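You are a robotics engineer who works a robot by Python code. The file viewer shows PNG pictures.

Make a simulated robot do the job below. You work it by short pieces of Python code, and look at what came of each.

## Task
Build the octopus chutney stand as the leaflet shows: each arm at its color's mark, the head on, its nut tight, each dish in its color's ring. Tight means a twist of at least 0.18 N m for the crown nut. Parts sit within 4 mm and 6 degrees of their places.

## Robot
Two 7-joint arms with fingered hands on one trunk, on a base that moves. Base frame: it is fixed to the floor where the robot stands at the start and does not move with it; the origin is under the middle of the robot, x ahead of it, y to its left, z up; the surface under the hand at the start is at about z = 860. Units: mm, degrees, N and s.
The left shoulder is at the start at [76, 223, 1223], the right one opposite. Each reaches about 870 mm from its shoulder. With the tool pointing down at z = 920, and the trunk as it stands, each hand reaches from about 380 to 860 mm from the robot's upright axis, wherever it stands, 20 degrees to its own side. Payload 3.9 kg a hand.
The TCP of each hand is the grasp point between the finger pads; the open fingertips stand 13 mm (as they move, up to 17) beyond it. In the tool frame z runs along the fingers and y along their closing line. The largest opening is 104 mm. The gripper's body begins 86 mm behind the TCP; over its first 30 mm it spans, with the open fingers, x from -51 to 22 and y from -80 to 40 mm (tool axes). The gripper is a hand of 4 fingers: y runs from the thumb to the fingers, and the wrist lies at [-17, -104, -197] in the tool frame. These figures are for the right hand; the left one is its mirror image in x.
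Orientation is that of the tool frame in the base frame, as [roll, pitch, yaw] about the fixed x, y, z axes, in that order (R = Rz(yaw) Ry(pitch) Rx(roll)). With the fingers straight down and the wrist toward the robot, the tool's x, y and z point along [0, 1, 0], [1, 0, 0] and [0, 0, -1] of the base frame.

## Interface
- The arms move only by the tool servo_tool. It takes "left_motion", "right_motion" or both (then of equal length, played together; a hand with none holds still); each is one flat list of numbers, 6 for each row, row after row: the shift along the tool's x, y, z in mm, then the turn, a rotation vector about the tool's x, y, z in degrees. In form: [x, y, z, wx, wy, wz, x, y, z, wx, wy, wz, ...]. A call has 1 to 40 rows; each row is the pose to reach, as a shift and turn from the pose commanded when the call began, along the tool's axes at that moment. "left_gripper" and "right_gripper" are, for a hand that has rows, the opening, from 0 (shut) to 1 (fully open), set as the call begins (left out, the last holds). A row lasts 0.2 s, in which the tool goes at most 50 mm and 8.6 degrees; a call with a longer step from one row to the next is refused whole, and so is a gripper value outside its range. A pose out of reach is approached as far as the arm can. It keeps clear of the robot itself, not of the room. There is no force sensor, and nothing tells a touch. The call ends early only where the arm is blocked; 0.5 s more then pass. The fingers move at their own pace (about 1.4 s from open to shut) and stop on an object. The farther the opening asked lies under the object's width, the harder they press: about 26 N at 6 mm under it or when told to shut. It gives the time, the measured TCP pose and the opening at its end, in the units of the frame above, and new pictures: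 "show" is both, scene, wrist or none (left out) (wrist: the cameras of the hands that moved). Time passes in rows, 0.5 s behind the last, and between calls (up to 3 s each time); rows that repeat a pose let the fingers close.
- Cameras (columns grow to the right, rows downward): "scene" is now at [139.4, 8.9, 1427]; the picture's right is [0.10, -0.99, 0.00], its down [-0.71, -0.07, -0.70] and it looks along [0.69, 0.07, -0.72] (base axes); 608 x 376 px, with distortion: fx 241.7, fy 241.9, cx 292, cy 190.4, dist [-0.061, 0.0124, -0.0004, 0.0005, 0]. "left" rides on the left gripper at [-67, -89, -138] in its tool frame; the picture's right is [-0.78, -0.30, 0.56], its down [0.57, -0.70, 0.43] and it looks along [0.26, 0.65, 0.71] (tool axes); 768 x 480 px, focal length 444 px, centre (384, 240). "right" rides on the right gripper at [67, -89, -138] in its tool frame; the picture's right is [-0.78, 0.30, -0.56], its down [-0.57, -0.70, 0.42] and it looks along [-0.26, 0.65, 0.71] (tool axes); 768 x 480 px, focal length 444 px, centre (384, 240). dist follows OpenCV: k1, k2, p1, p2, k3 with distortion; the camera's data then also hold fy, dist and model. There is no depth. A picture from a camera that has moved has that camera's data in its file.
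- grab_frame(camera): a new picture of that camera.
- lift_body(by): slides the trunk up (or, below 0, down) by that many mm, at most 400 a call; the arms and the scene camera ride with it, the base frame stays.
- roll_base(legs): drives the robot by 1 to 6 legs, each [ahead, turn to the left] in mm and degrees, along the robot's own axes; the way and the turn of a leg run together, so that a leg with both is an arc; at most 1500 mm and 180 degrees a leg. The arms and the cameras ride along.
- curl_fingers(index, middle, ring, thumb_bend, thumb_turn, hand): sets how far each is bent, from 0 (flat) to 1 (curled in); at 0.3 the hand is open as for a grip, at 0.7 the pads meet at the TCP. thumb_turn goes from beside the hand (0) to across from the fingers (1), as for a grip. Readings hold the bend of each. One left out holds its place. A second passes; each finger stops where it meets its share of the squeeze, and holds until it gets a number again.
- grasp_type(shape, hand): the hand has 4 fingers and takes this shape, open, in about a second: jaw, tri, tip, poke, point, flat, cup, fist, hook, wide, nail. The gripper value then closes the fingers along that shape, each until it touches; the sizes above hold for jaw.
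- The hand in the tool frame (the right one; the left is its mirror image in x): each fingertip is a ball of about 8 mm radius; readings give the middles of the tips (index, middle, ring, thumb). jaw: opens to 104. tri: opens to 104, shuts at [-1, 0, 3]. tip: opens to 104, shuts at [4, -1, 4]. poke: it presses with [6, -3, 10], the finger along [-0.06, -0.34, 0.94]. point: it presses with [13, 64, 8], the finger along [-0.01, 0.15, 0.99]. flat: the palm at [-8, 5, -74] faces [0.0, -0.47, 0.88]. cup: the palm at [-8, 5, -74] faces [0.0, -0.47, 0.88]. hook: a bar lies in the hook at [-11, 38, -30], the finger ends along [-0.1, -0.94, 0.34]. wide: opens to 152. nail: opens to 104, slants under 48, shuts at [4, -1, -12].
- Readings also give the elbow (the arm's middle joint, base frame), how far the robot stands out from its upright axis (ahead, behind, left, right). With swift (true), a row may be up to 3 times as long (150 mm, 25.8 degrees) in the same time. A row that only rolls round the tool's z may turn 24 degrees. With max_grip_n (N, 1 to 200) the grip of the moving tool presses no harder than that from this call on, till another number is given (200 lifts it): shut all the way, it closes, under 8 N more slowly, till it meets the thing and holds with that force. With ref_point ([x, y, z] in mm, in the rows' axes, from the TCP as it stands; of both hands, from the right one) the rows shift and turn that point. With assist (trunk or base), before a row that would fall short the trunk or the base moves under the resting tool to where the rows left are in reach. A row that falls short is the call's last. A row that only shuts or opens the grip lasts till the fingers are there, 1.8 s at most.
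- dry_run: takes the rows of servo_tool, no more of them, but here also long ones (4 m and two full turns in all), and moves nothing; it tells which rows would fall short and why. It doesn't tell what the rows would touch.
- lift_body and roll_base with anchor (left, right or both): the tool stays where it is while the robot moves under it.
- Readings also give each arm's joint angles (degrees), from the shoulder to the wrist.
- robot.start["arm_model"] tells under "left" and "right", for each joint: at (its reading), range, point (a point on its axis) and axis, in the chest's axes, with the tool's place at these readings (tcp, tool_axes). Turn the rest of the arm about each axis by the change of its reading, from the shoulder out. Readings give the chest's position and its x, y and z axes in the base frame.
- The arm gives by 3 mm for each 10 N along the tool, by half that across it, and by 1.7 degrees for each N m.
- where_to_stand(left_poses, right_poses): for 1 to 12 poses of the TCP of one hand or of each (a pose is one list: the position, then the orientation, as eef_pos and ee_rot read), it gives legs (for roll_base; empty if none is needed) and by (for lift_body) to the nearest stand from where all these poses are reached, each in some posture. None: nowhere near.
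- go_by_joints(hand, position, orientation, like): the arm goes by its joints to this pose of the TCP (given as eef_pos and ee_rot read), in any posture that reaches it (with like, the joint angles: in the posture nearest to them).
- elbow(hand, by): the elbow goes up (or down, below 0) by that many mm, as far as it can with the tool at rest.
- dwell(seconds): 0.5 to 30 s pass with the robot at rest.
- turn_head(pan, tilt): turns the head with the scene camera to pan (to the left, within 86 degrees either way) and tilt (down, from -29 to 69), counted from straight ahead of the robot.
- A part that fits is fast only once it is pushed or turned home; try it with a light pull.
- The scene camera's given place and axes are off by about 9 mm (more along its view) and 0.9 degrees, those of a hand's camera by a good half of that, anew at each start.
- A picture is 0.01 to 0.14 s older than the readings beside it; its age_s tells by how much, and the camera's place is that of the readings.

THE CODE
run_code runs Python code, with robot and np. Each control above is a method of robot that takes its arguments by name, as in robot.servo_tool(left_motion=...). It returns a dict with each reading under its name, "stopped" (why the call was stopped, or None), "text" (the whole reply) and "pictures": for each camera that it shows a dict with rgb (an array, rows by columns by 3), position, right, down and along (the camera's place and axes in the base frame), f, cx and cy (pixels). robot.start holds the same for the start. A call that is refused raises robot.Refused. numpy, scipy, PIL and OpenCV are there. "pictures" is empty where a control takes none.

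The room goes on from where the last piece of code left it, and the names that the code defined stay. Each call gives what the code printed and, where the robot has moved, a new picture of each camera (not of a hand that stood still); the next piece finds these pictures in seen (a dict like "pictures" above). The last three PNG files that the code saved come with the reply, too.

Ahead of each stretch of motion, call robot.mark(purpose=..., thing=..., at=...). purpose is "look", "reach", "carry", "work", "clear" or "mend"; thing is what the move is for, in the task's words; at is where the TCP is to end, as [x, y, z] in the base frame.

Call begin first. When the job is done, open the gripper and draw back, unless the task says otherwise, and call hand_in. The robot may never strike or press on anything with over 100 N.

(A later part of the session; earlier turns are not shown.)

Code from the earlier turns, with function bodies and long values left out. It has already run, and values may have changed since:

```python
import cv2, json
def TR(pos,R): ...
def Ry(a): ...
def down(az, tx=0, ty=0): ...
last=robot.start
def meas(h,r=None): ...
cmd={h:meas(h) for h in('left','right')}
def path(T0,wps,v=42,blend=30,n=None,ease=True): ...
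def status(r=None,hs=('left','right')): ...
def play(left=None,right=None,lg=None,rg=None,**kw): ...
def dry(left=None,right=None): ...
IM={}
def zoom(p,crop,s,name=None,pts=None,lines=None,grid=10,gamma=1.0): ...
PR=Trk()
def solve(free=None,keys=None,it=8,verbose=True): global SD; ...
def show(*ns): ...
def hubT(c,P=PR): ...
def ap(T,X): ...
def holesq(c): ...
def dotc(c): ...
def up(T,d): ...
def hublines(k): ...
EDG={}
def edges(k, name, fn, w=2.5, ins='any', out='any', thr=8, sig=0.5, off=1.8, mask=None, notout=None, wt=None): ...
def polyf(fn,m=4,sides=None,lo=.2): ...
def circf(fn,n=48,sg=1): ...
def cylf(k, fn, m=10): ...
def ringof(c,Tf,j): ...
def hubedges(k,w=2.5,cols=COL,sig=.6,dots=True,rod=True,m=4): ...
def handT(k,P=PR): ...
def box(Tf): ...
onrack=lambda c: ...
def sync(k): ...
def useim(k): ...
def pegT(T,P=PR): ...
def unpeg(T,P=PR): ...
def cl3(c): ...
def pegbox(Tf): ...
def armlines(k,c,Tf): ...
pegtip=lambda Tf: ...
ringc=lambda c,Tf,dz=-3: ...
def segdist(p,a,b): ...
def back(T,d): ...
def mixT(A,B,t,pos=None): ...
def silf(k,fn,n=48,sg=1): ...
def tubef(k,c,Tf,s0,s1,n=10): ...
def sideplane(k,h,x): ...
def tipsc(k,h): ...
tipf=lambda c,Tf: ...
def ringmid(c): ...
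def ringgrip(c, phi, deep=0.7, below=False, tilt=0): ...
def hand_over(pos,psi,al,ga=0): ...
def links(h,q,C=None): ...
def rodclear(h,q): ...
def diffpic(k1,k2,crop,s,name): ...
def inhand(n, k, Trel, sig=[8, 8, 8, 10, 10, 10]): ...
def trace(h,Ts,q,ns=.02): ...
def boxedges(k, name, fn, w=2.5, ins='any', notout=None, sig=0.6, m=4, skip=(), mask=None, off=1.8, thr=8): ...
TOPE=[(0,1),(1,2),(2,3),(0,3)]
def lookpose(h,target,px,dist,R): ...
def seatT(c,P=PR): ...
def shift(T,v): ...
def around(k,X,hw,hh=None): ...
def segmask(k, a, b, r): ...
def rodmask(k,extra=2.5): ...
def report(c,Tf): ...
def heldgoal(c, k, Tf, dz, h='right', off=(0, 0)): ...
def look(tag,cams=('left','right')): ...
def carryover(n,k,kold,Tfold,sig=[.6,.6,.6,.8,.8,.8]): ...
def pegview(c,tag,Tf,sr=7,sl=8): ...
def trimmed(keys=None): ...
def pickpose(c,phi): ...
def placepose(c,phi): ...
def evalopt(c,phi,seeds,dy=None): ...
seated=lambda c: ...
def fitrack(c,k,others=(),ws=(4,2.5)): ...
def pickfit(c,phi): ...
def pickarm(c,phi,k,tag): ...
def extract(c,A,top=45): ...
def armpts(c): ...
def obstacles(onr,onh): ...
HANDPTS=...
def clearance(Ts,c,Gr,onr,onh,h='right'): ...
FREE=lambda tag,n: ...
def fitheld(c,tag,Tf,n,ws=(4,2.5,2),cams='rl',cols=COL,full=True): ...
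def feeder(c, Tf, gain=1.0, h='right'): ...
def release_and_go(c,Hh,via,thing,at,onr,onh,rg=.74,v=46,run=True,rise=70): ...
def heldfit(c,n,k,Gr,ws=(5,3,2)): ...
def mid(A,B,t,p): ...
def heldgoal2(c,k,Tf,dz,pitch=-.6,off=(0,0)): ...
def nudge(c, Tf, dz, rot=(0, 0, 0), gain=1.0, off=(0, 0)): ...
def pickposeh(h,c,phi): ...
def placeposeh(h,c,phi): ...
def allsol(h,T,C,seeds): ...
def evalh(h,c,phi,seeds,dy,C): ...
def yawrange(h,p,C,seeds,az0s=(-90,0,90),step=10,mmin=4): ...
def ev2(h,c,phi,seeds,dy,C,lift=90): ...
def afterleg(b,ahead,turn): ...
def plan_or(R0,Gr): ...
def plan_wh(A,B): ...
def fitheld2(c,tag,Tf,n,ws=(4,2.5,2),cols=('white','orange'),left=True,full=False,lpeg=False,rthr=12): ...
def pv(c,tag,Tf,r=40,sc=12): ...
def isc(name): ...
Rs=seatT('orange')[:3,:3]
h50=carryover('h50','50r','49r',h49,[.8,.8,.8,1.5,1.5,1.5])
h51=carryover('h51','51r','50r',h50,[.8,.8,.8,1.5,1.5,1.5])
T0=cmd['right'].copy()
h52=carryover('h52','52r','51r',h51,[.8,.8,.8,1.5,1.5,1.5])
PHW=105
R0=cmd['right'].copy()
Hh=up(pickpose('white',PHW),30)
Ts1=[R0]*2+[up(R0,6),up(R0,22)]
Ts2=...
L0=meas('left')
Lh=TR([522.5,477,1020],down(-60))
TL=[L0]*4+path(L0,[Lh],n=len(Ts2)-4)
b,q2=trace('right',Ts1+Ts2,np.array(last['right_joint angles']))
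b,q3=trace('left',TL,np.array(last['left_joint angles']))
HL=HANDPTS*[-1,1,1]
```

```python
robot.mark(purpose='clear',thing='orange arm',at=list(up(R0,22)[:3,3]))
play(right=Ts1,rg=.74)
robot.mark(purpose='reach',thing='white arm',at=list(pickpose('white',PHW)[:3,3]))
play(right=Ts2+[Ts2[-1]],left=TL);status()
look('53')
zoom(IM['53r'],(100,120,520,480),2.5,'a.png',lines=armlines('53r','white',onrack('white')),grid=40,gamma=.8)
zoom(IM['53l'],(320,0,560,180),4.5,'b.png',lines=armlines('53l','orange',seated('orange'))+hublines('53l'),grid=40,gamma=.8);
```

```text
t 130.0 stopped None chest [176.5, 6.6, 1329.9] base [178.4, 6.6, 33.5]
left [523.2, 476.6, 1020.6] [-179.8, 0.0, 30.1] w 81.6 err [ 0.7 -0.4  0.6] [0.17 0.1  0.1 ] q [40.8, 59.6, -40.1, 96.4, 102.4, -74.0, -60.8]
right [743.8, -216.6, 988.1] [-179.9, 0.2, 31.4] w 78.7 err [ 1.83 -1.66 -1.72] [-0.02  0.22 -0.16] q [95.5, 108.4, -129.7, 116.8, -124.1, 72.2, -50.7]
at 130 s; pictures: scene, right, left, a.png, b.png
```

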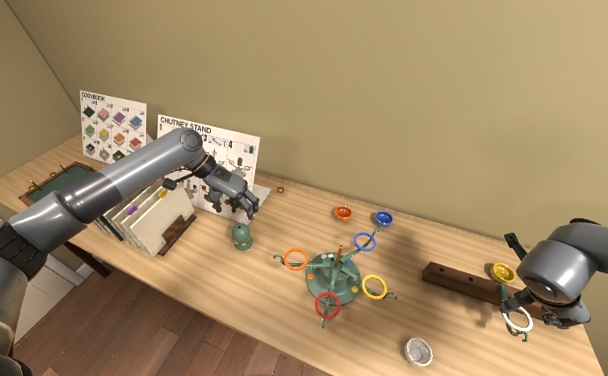

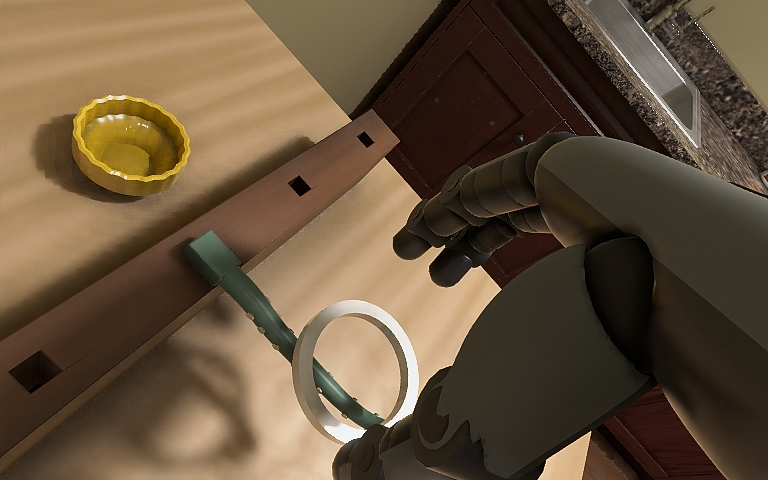

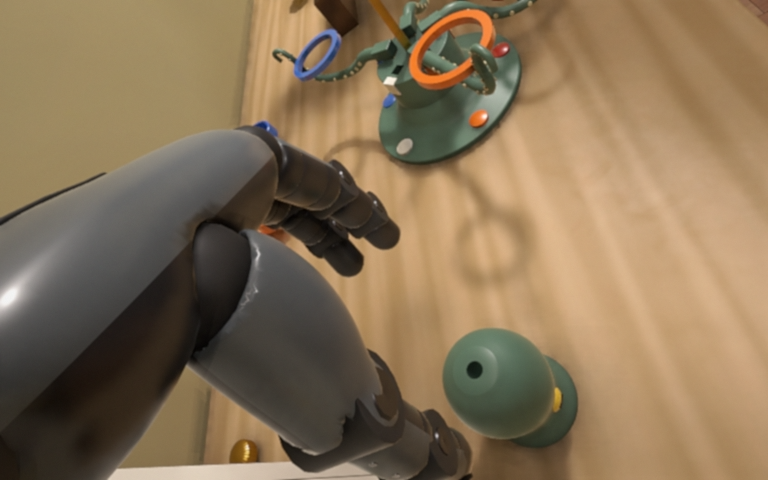

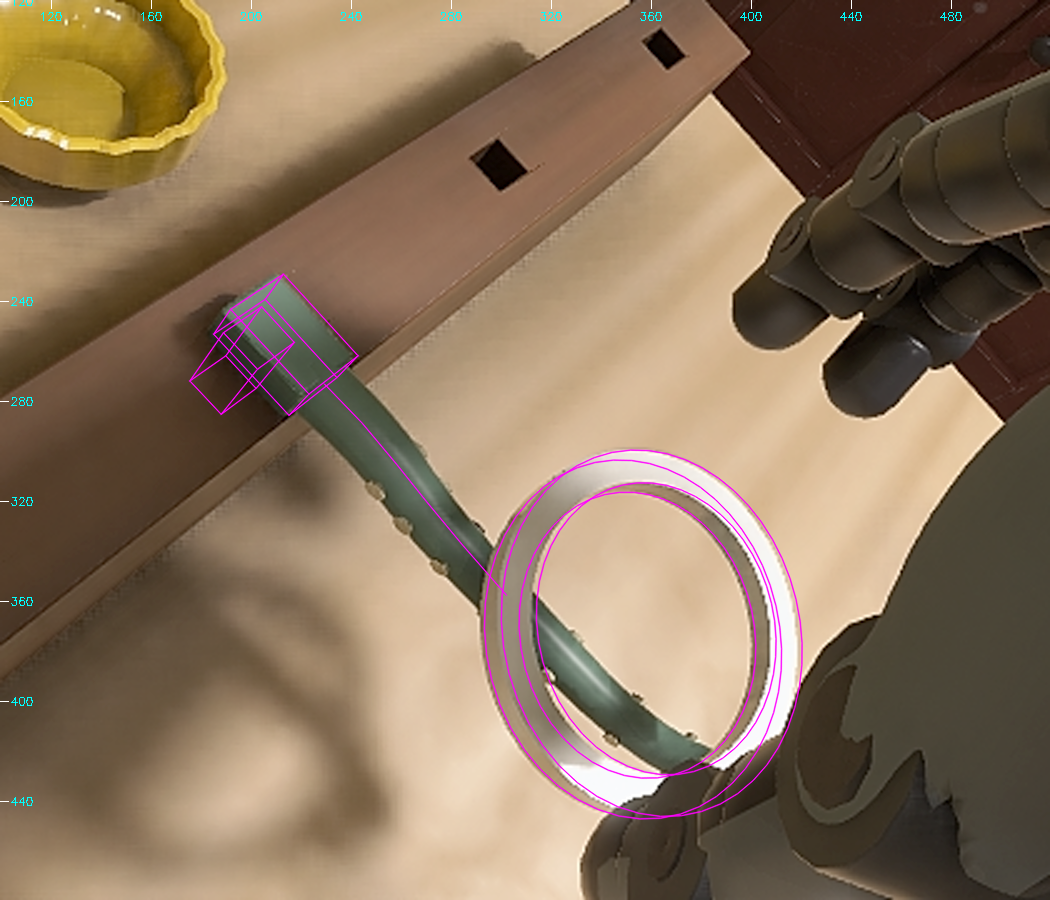

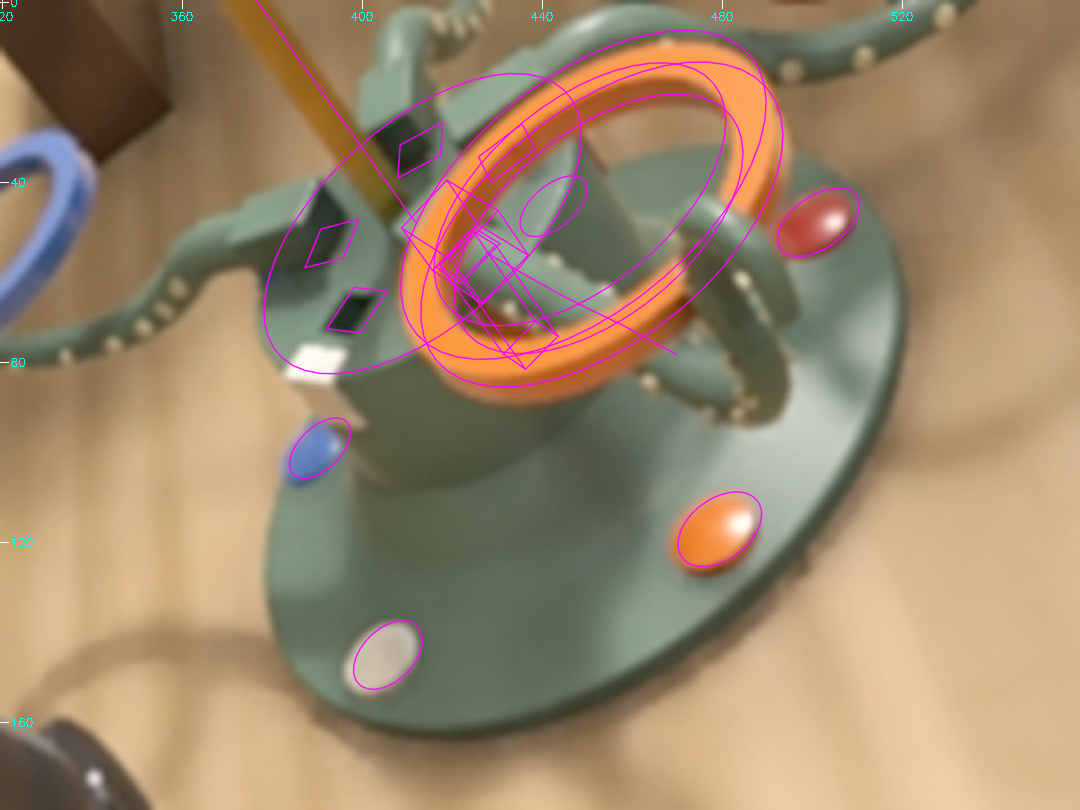

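```python
hm=np.zeros((480,768),np.uint8)
def mkmask(k):
    im=IM[k]['rgb'].astype(int);dark=(im.max(2)<95).astype(np.uint8);dark[:,:330]=0
    dark=cv2.morphologyEx(dark,cv2.MORPH_OPEN,np.ones((5,5)));n,lab=cv2.connectedComponents(dark)
    keep=np.isin(lab,[lab[400,600],lab[200,480],lab[450,380],lab[330,540]])&(lab>0)
    return cv2.dilate(keep.astype(np.uint8),np.ones((9,9)))
def whitering(k,Tf,w,tag='r',thr=14):
    M=mkmask(k) if k[-1]=='r' else np.zeros((480,768));mask=lambda e,X:M[np.clip(e[:,1].round().astype(int),0,479),np.clip(e[:,0].round().astype(int),0,767)]==0
    return [edges(k,tag+'ring%dwhite'%j,silf(k,ringof('white',Tf,j),48,1-2*j),w,sig=.9,thr=thr,mask=mask) for j in(0,1)]
for w in(3,2):
    o=[whitering('53r',onrack('white'),w),boxedges('53r','r_blkwhite',box(onrack('white')),w,'green','green',skip=[(2,3),(6,7),(2,6),(3,7)])]
    o.append(hubedges('53l',w+.5,cols=['white'],dots=True,rod=False))
    solve(it=2,verbose=w==2)
print(o);show('arm_white','rp_white','e_53r','odo2','e_53l')
zoom(IM['53r'],(150,200,450,470),3.4,'b.png',lines=armlines('53r','white',onrack('white')),pts=np.vstack([EDG[('53r','rring%dwhite'%j)] for j in(0,1)]),grid=40,gamma=.8);
print(pickfit('white',PHW)[:3,3],handT('53r')[:3,3])
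```

```text
worst [(('x', 'block_on_rack'), 2.5), (('49r', 'k_peg'), 1.8), (('48r', 'kring0orange'), 1.7), (('6l', 'f_tube'), 1.4), (('22r', 'kring0red'), 1.4), (('39l', 'k_blk'), 1.4), (('43r', 'rring0orange'), 1.4), (('47r', 'kring0orange'), 1.4)]
[[19, 18], 10, [11, 29, 2, 0, 0, 5, 0]]
arm_white [89.37 27.1 ] +- [0.22 0.42]
rp_white [ 0.07  0.15  0.    0.33  1.77 -0.21] +- [0.17 0.17 0.05 0.24 0.27 0.13]
e_53r [-0.1  -0.09 -0.38 -0.02  0.01  0.01] +- [0.46 0.39 0.42 0.11 0.1  0.1 ]
odo2 [-0.    0.76 -0.06] +- [0.31 0.67 0.06]
e_53l [-0.96  0.08  0.18  0.03 -0.05  0.12] +- [0.47 0.58 0.51 0.08 0.1  0.09]
[ 741.21 -214.86  956.97] [ 743.66 -215.85  987.75]
at 130 s; pictures: b.png
```

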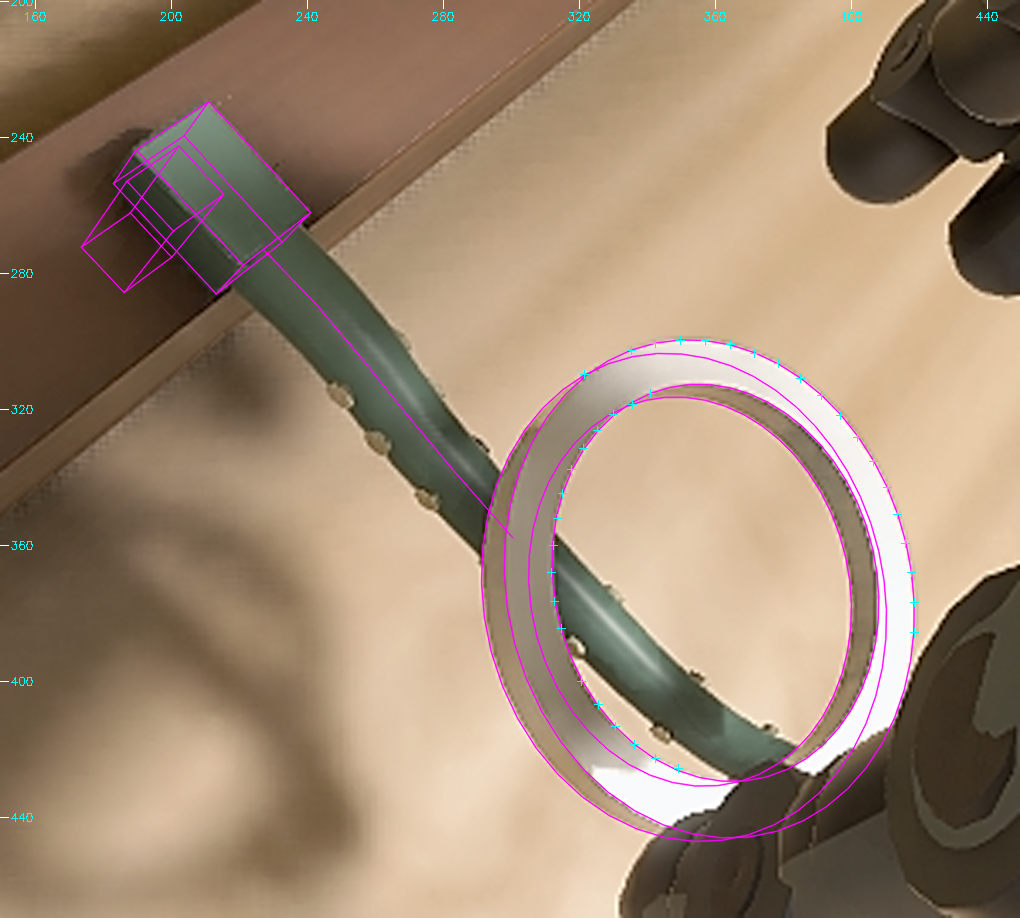

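```python
A=pickarm('white',PHW,'53r','54')
zoom(IM['54r'],(150,150,520,480),2.8,'a.png',lines=armlines('54r','white',onrack('white')),grid=40,gamma=.8);status(hs=['right'])
```

```text
sync right [ 1.69 -0.91 -2.07] [-0.01  0.21 -0.23]
50.4 [[10.4, 33.0, 4.5], [-11.1, 32.7, 3.3], [-30.1, -5.9, -63.2], [-1.0, -35.6, 2.7]] [0.51, 0.52, 1.0, 0.5, 1.0]
t 133.7 stopped None chest [175.0, 5.7, 1330.8] base [178.4, 6.6, 33.5]
right [739.0, -213.9, 958.1] [179.3, -1.6, 31.9] w 50.4 err [-2.21  0.96  1.13] [0.05 0.05 0.55] q [85.8, 103.2, -125.3, 116.0, -128.0, 68.8, -42.5]
at 134 s; pictures: scene, right, a.png
```

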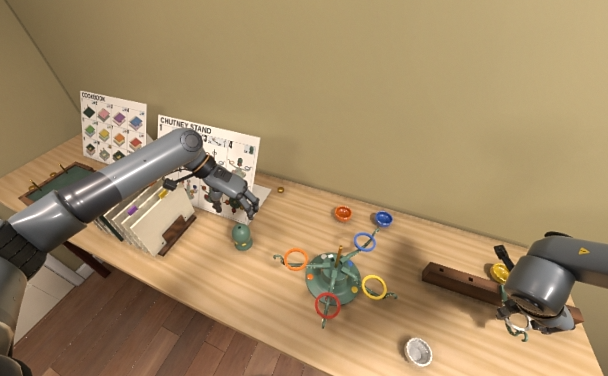

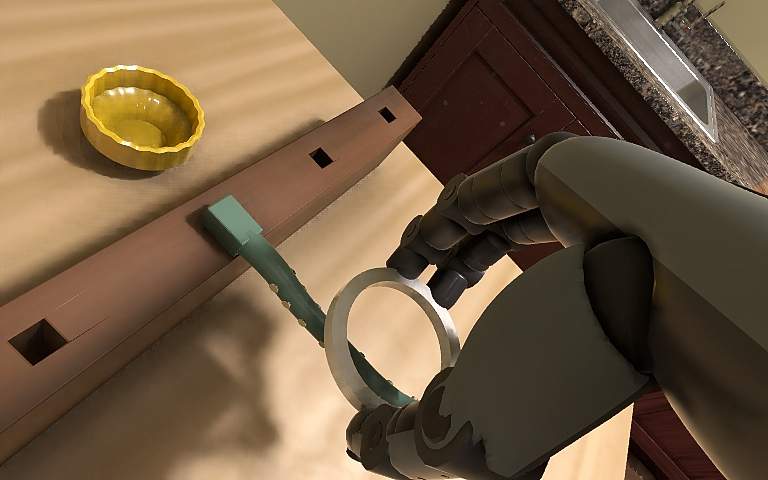

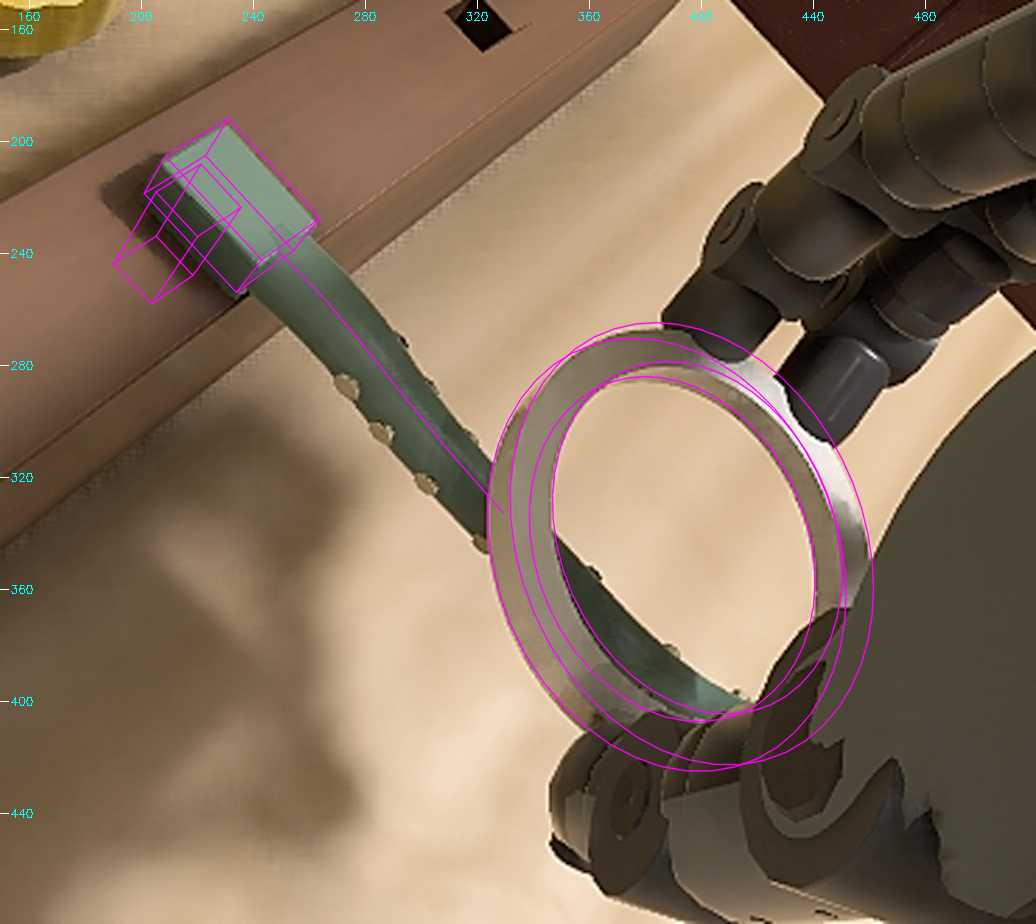

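```python
Ts,Gr=extract('white',A)
robot.mark(purpose='carry',thing='white arm',at=list(placepose('white',PHW)[:3,3]))
play(right=Ts);status(hs=['right'])
look('55',('right',))
h55=inhand('h55','55r',unpeg(np.linalg.inv(Gr)),[2,2,2,3,3,3])
for w in(5,3,2):
    o=[whitering('55r',h55,w,'k'),boxedges('55r','k_blk',box(h55),w,'green','green'),boxedges('55r','k_peg',pegbox(h55),w,'peg','peg',skip=TOPE,m=5)]
    solve(free=['h55'],it=3,verbose=False)
print(o,PR['h55'])
zoom(IM['55r'],(160,160,480,440),3.3,'a.png',lines=armlines('55r','white',h55),grid=40,gamma=.7);
```

```text
t 135.4 stopped None chest [174.9, 5.4, 1330.8] base [178.4, 6.6, 33.5]
right [740.4, -214.7, 1006.2] [179.9, -0.6, 31.9] w 49.9 err [-1.73  0.23  1.5 ] [ 0.23 -0.56  0.34] q [89.5, 112.2, -120.9, 119.9, -124.5, 74.4, -52.7]
[[8, 8], 13, 8] [-1.03 -0.07 -0.46 -0.34 -2.05 -2.4 ]
at 135 s; pictures: scene, right, a.png
```

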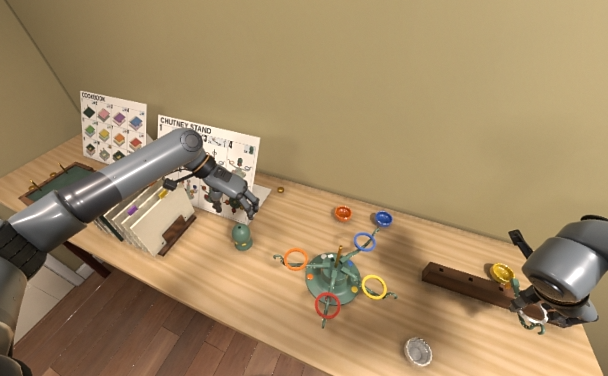

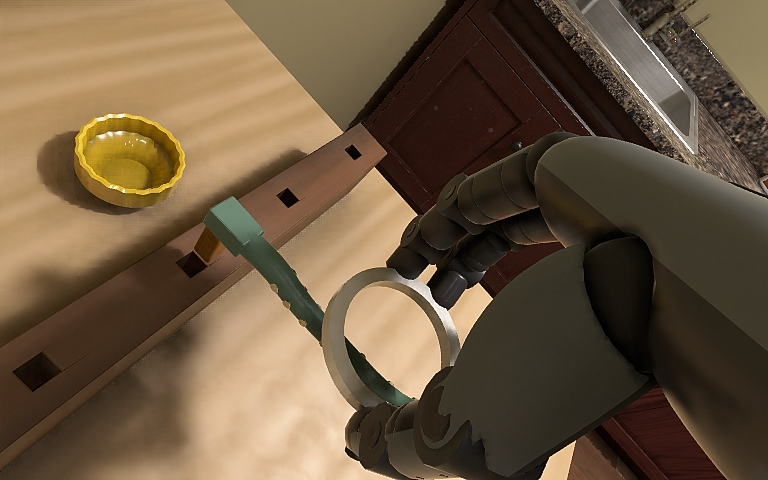

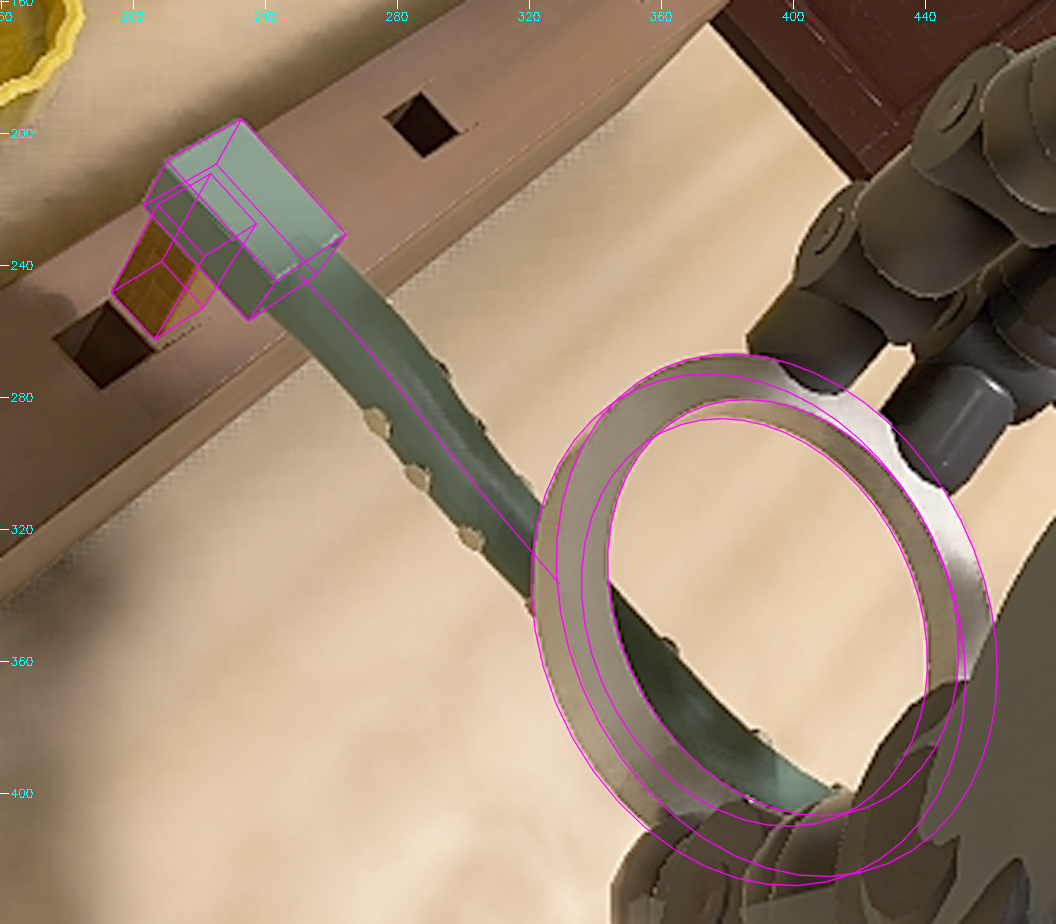

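```python
sync('55r');Gr=np.linalg.inv(pegT(h55(PR)))@handT('55r')
R0=cmd['right'].copy();Hw=seatT('white')@TR([0,0,33],Ry(-.4))@Gr;out=seatT('white')[:3,0]
wps=[up(R0,30),mixT(R0,Hw,.2,np.array([735,-120,1065.])),mixT(R0,Hw,.75,np.array([700,190,1075.])),shift(Hw,out*18+[0,0,48]),Hw]
Ts=path(R0,wps,v=46,blend=30)
print(len(Ts),dry(right=Ts+[up(Hw,-33)])['text'][:300])
print(clearance(Ts,'white',Gr,[],['red','yellow','blue','orange']))
b,q2=trace('right',Ts,np.array(last['right_joint angles']));print(b.T,q2.round())
print(np.array([T[:3,3] for T in Ts]).round().T)
print(links('right',q2).round())
```

```text
sync right [-2.04  0.43  1.14] [ 0.23 -0.47  0.31]
21 every row is in reach
right fingertips at the last pose, as now bent (base frame): [[626.0, 276.0, 966.0], [632.0, 296.0, 965.0], [675.0, 306.0, 1032.0], [695.0, 268.0, 965.0]]
[[247 233 215 201 183 160 142 128 121 108  92  83  79  71  56  48  45  41  30  22  17]
 [241 228 211 199 186 174 165 155 136 118 104  97  96  82  75  71  71  77  91  72  63]]
[[  0   0   0   0   0   0   0   0   0   0   0   0   0   0   0   0   0   0   0   0   0]
 [ 23  24  24  20  16  13  12  11  11  11  12  12  13  14  16  19  22  26  31  35  36]
 [378 361 343 325 304 279 256 232 208 184 160 138 121 109 103 100 103 110 120 113 111]
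 [350 344 337 333 328 321 315 309 305 300 295 290 284 278 270 256 242 227 209 179 167]] [ 77.  34. -95.  51. -42.  79.  68.]
[[ 740.  739.  737.  736.  734.  730.  727.  723.  720.  716.  713.  709.  706.  702.  698.  691.  684.  677.  670.  662.  659.]
 [-212. -187. -161. -135. -107.  -77.  -46.  -15.   15.   46.   77.  108.  138.  169.  197.  220.  242.  264.  285.  282.  278.]
 [1027. 1044. 1052. 1060. 1065. 1066. 1067. 1068. 1069. 1070. 1071. 1072. 1073. 1074. 1073. 1068. 1062. 1057. 1047. 1016. 1002.]]
[[ 371. -127. 1346.]
 [ 641.  -33. 1297.]
 [ 712.   46. 1257.]
 [ 805.  236. 1162.]
 [ 768.  271. 1197.]
 [ 735.  278. 1153.]
 [ 659.  278. 1002.]]
at 135 s; pictures: scene
```

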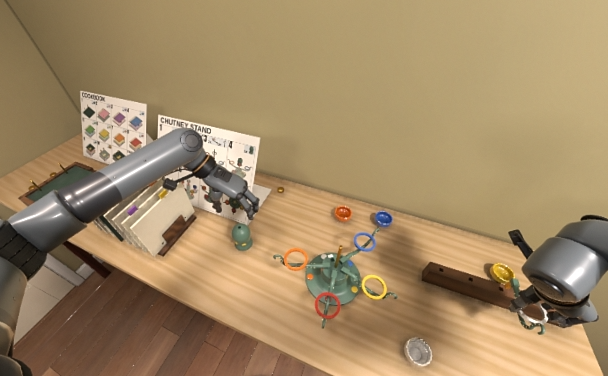

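```python
play(right=Ts+[Ts[-1]]);status()
look('56')
h56=carryover('h56','56r','55r',h55,[1,1,1,1.5,1.5,1.5]);useim('56l')
D=report('white',h56)
s=hubT('white')[:3,3]
zoom(IM['56r'],around('56r',s+[0,0,12],60),8,'a.png',lines=armlines('56r','white',h56)+hublines('56r')[:5],grid=20,gamma=.7)
zoom(IM['56l'],around('56l',s+[10,20,12],70),7,'b.png',lines=armlines('56l','white',h56)+hublines('56l')[:5],grid=20,gamma=.7);
```

```text
t 140.3 stopped None chest [175.6, 6.5, 1329.2] base [178.4, 6.6, 33.5]
left [523.1, 476.9, 1020.8] [-179.9, 0.0, 30.1] w 81.6 err [ 0.6 -0.1  0.8] [0.09 0.05 0.1 ] q [41.3, 60.1, -40.7, 96.4, 102.9, -73.7, -60.9]
right [661.1, 279.7, 1003.2] [178.9, -1.5, -105.4] w 50.1 err [1.92 2.17 1.1 ] [ 0.07  0.31 -0.34] q [78.4, 34.1, -98.3, 51.5, -38.1, 77.7, 66.9]
peg tip in socket frame [3.35 0.28 8.24] root [ 3.2   0.15 34.09] rot [ 0.28 -0.31 -0.34]
at 140 s; pictures: scene, right, a.png, b.png
```

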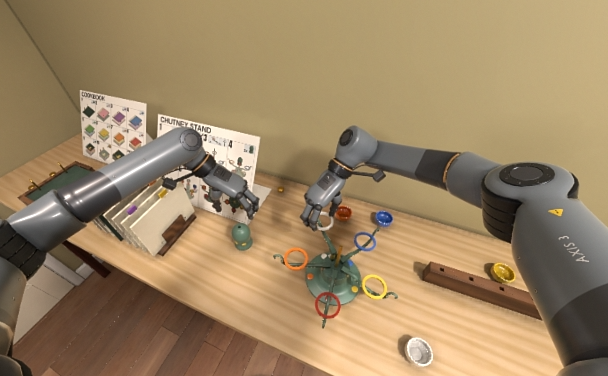

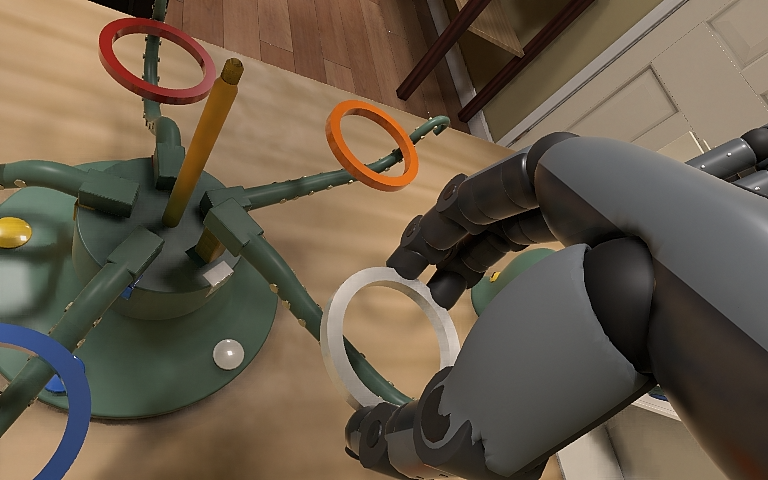

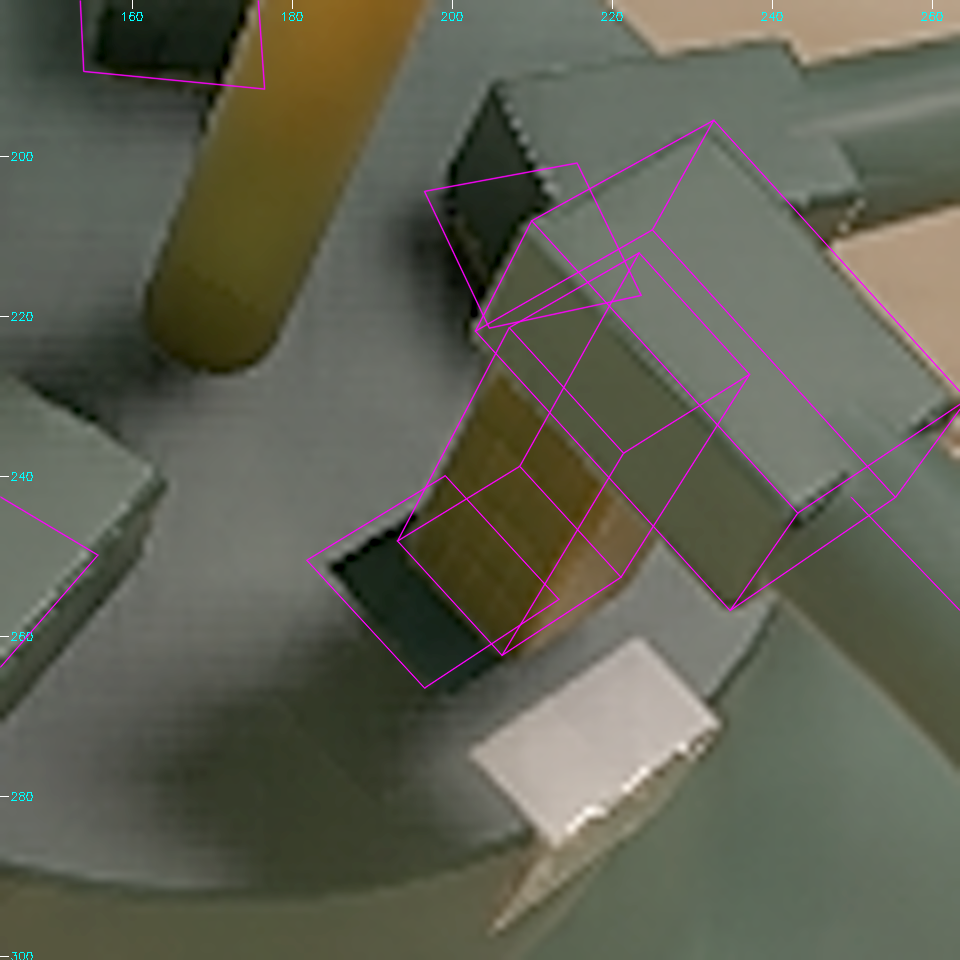

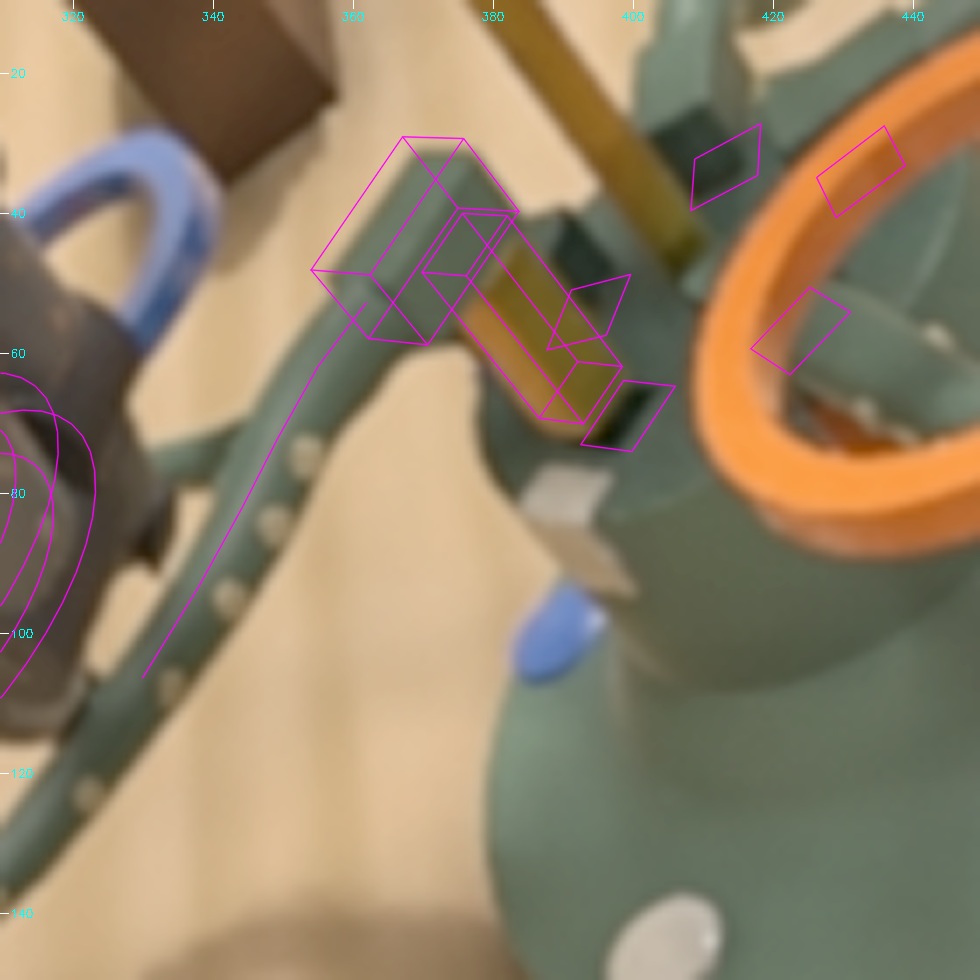

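```python
def fitwhite(tag,Tf,n,ws=(4,2.5,2),hole=True,full=False):
    k=tag+'r';kl=tag+'l';c='white'
    for w in ws:
        m=rodmask(k);o=[]
        if hole:o.append(edges(k,'holewhite',polyf(holesq(c),6),w,ins='dark',sig=.4,notout='peg',thr=10))
        o.append(edges(k,'hubrim',circf(lambda P:(P['hub'][:3],P['hubg'][2],np.eye(3)),60),w,sig=1.2,thr=10))
        o.append([edges(k,'dot'+cc,circf((lambda cc:lambda P:(dotc(cc)(P),P['dotr'][0],np.eye(3)))(cc),12),w,out='green',sig=1.2,thr=15) for cc in('white','yellow')])
        o.append(edges(k,'rodside',cylf(k,lambda P:(P['hub'][:3]+[0,0,5],P['hub'][:3]+[0,0,85],P['rodr'][0])),w,ins='peg',notout='peg',sig=.6))
        o.append(whitering(k,Tf,w,'k',thr=10))
        o.append(boxedges(k,'k_blk',box(Tf),w,'any',None,mask=m,thr=12,sig=.7))
        o.append(boxedges(k,'k_peg',pegbox(Tf),w,'peg','peg',skip=TOPE,mask=m,m=6,sig=.5))
        o.append(hubedges(kl,min(w,3),cols=['white'] if hole else [],dots=True,rod=True))
        ml=rodmask(kl);o.append(boxedges(kl,'k_blk',box(Tf),min(w,3),'green','green',mask=ml,off=1.5));o.append(boxedges(kl,'k_peg',pegbox(Tf),min(w,3),'brass','brass',skip=TOPE,mask=ml,m=5,off=1.5))
        solve(free=FREE(tag,n),it=3,verbose=False)
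    if full:solve(it=2)
    print(o,PR[n],SD[n]);return report(c,Tf)
D=fitwhite('56',h56,'h56',full=True)
def pvw(tag,Tf):
    pv('white',tag,Tf,r=32,sc=15)
    zoom(IM[tag+'l'],around(tag+'l',s+[0,0,10],30),15,'c.png',lines=armlines(tag+'l','white',Tf)+hublines(tag+'l')[:5],grid=20,gamma=.6)
pvw('56',h56);show('e_56r','e_56l','odo2')
```

```text
worst [(('x', 'block_on_rack'), 2.5), (('49r', 'k_peg'), 1.8), (('48r', 'kring0orange'), 1.7), (('56r', 'holewhite'), 1.6), (('6l', 'f_tube'), 1.4), (('22r', 'kring0red'), 1.4), (('39l', 'k_blk'), 1.4), (('43r', 'rring0orange'), 1.4)]
[13, 34, [12, 5], 14, [10, 17], 18, 3, [3, 11, 11, 2, 0, 0, 5, 3], 0, 16] [-0.45  0.56 -0.77  0.41 -0.58  0.1 ] [0.16 0.48 0.43 0.44 0.22 0.38]
peg tip in socket frame [2.   0.95 5.25] root [ 1.59  0.63 31.1 ] rot [ 0.72 -0.91 -0.25]
e_56r [ 1.03  0.19  1.27 -0.02 -0.03  0.01] +- [0.28 0.34 0.35 0.09 0.07 0.09]
e_56l [-0.7  -0.07  0.15  0.05 -0.03  0.09] +- [0.45 0.58 0.52 0.09 0.1  0.09]
odo2 [-0.17  0.53 -0.05] +- [0.29 0.65 0.05]
at 140 s; pictures: a.png, b.png, c.png
```

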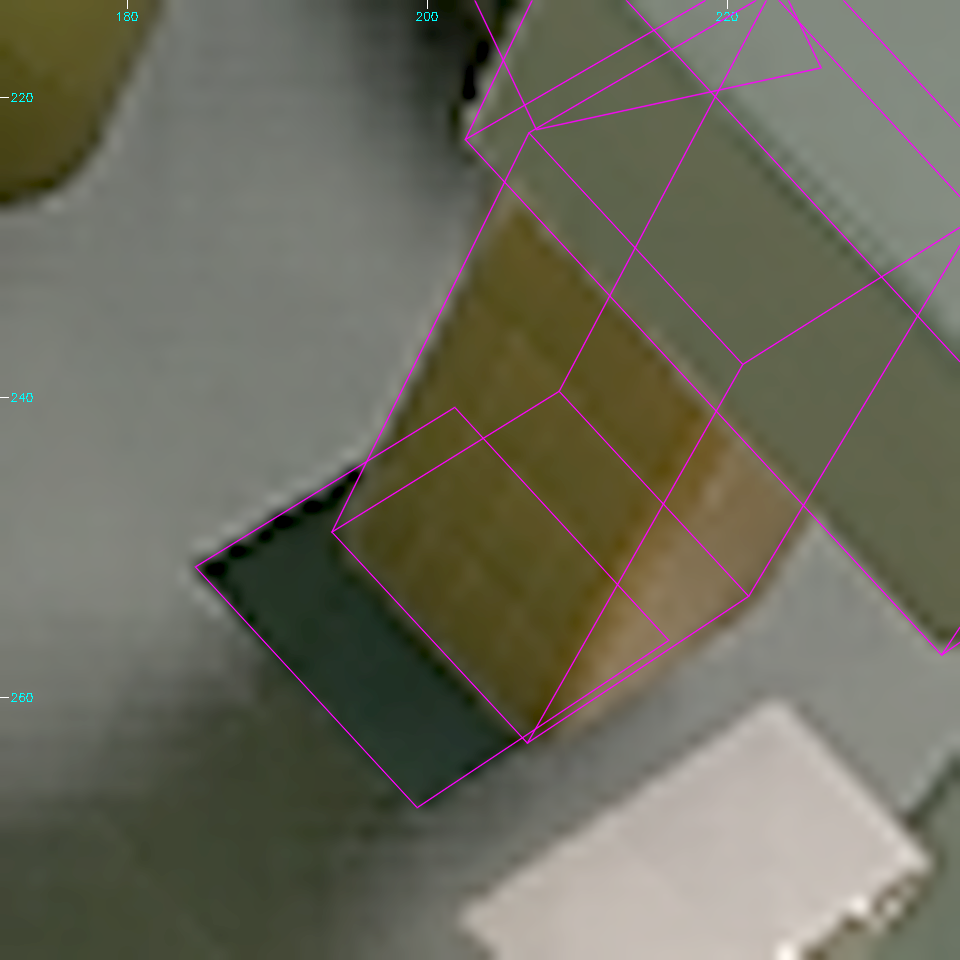

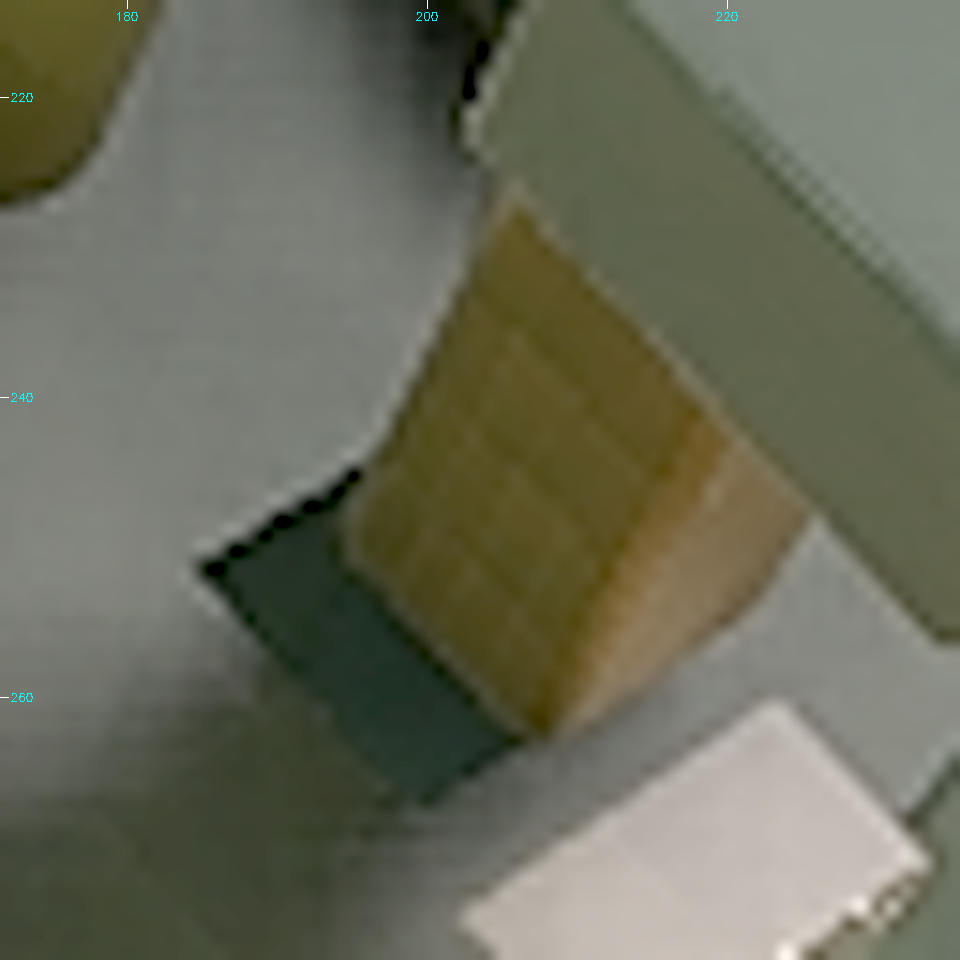

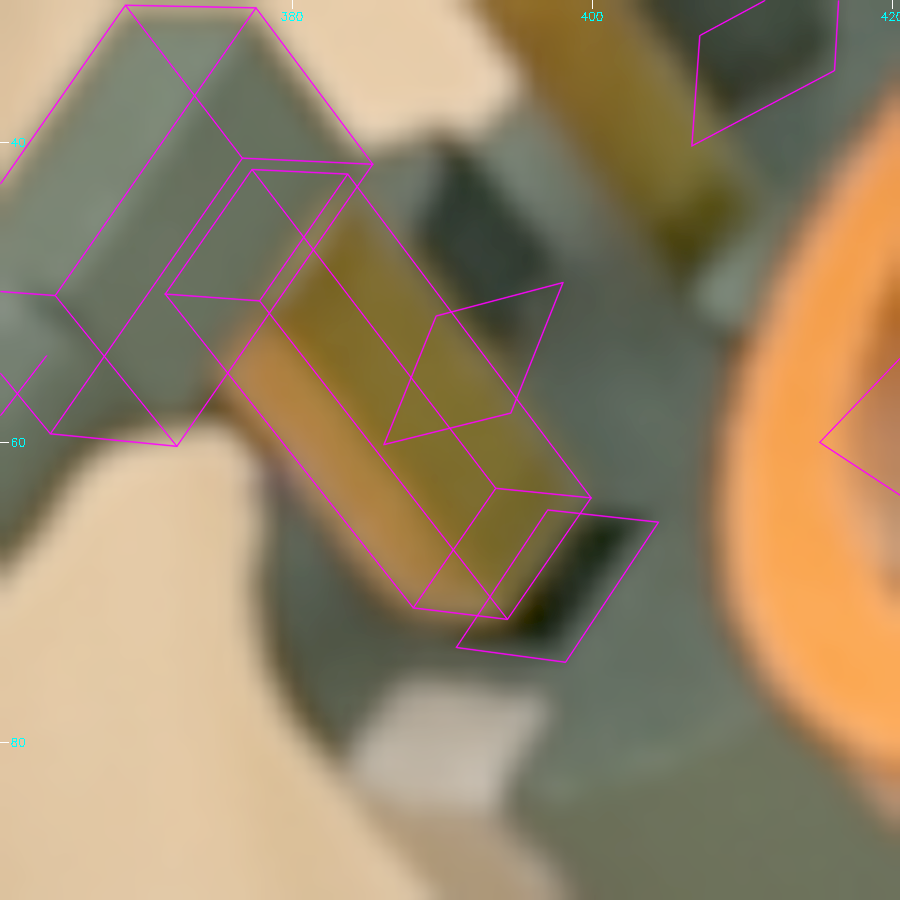

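```python
G=nudge('white',h56,27.1,off=(-.05,.05))
play(right=[mixT(cmd['right'],G,.7),G,G])
look('57');h57=carryover('h57','57r','56r',h56);useim('57l')
D=fitwhite('57',h57,'h57',ws=(3,2.5,2))
status(hs=['right']);pvw('57',h57)
```

```text
[8, 29, [12, 6], 15, [10, 17], 16, 0, [0, 10, 11, 3, 0, 0, 4, 2], 4, 10] [ 0.05 -0.09  0.06 -0.06 -0.07 -0.  ] [0.08 0.33 0.33 0.36 0.18 0.26]
peg tip in socket frame [-0.85 -0.65  0.72] root [-1.28 -0.95 26.56] rot [ 0.66 -0.96 -0.18]
t 141.3 stopped None chest [175.7, 6.5, 1329.2] base [178.4, 6.6, 33.5]
right [660.4, 275.8, 997.8] [178.9, -1.4, -105.2] w 50.1 err [ 1.56  0.49 -0.3 ] [ 0.17  0.29 -0.14] q [77.9, 34.5, -98.3, 52.1, -38.4, 77.2, 66.6]
at 141 s; pictures: scene, right, a.png, b.png, c.png
```

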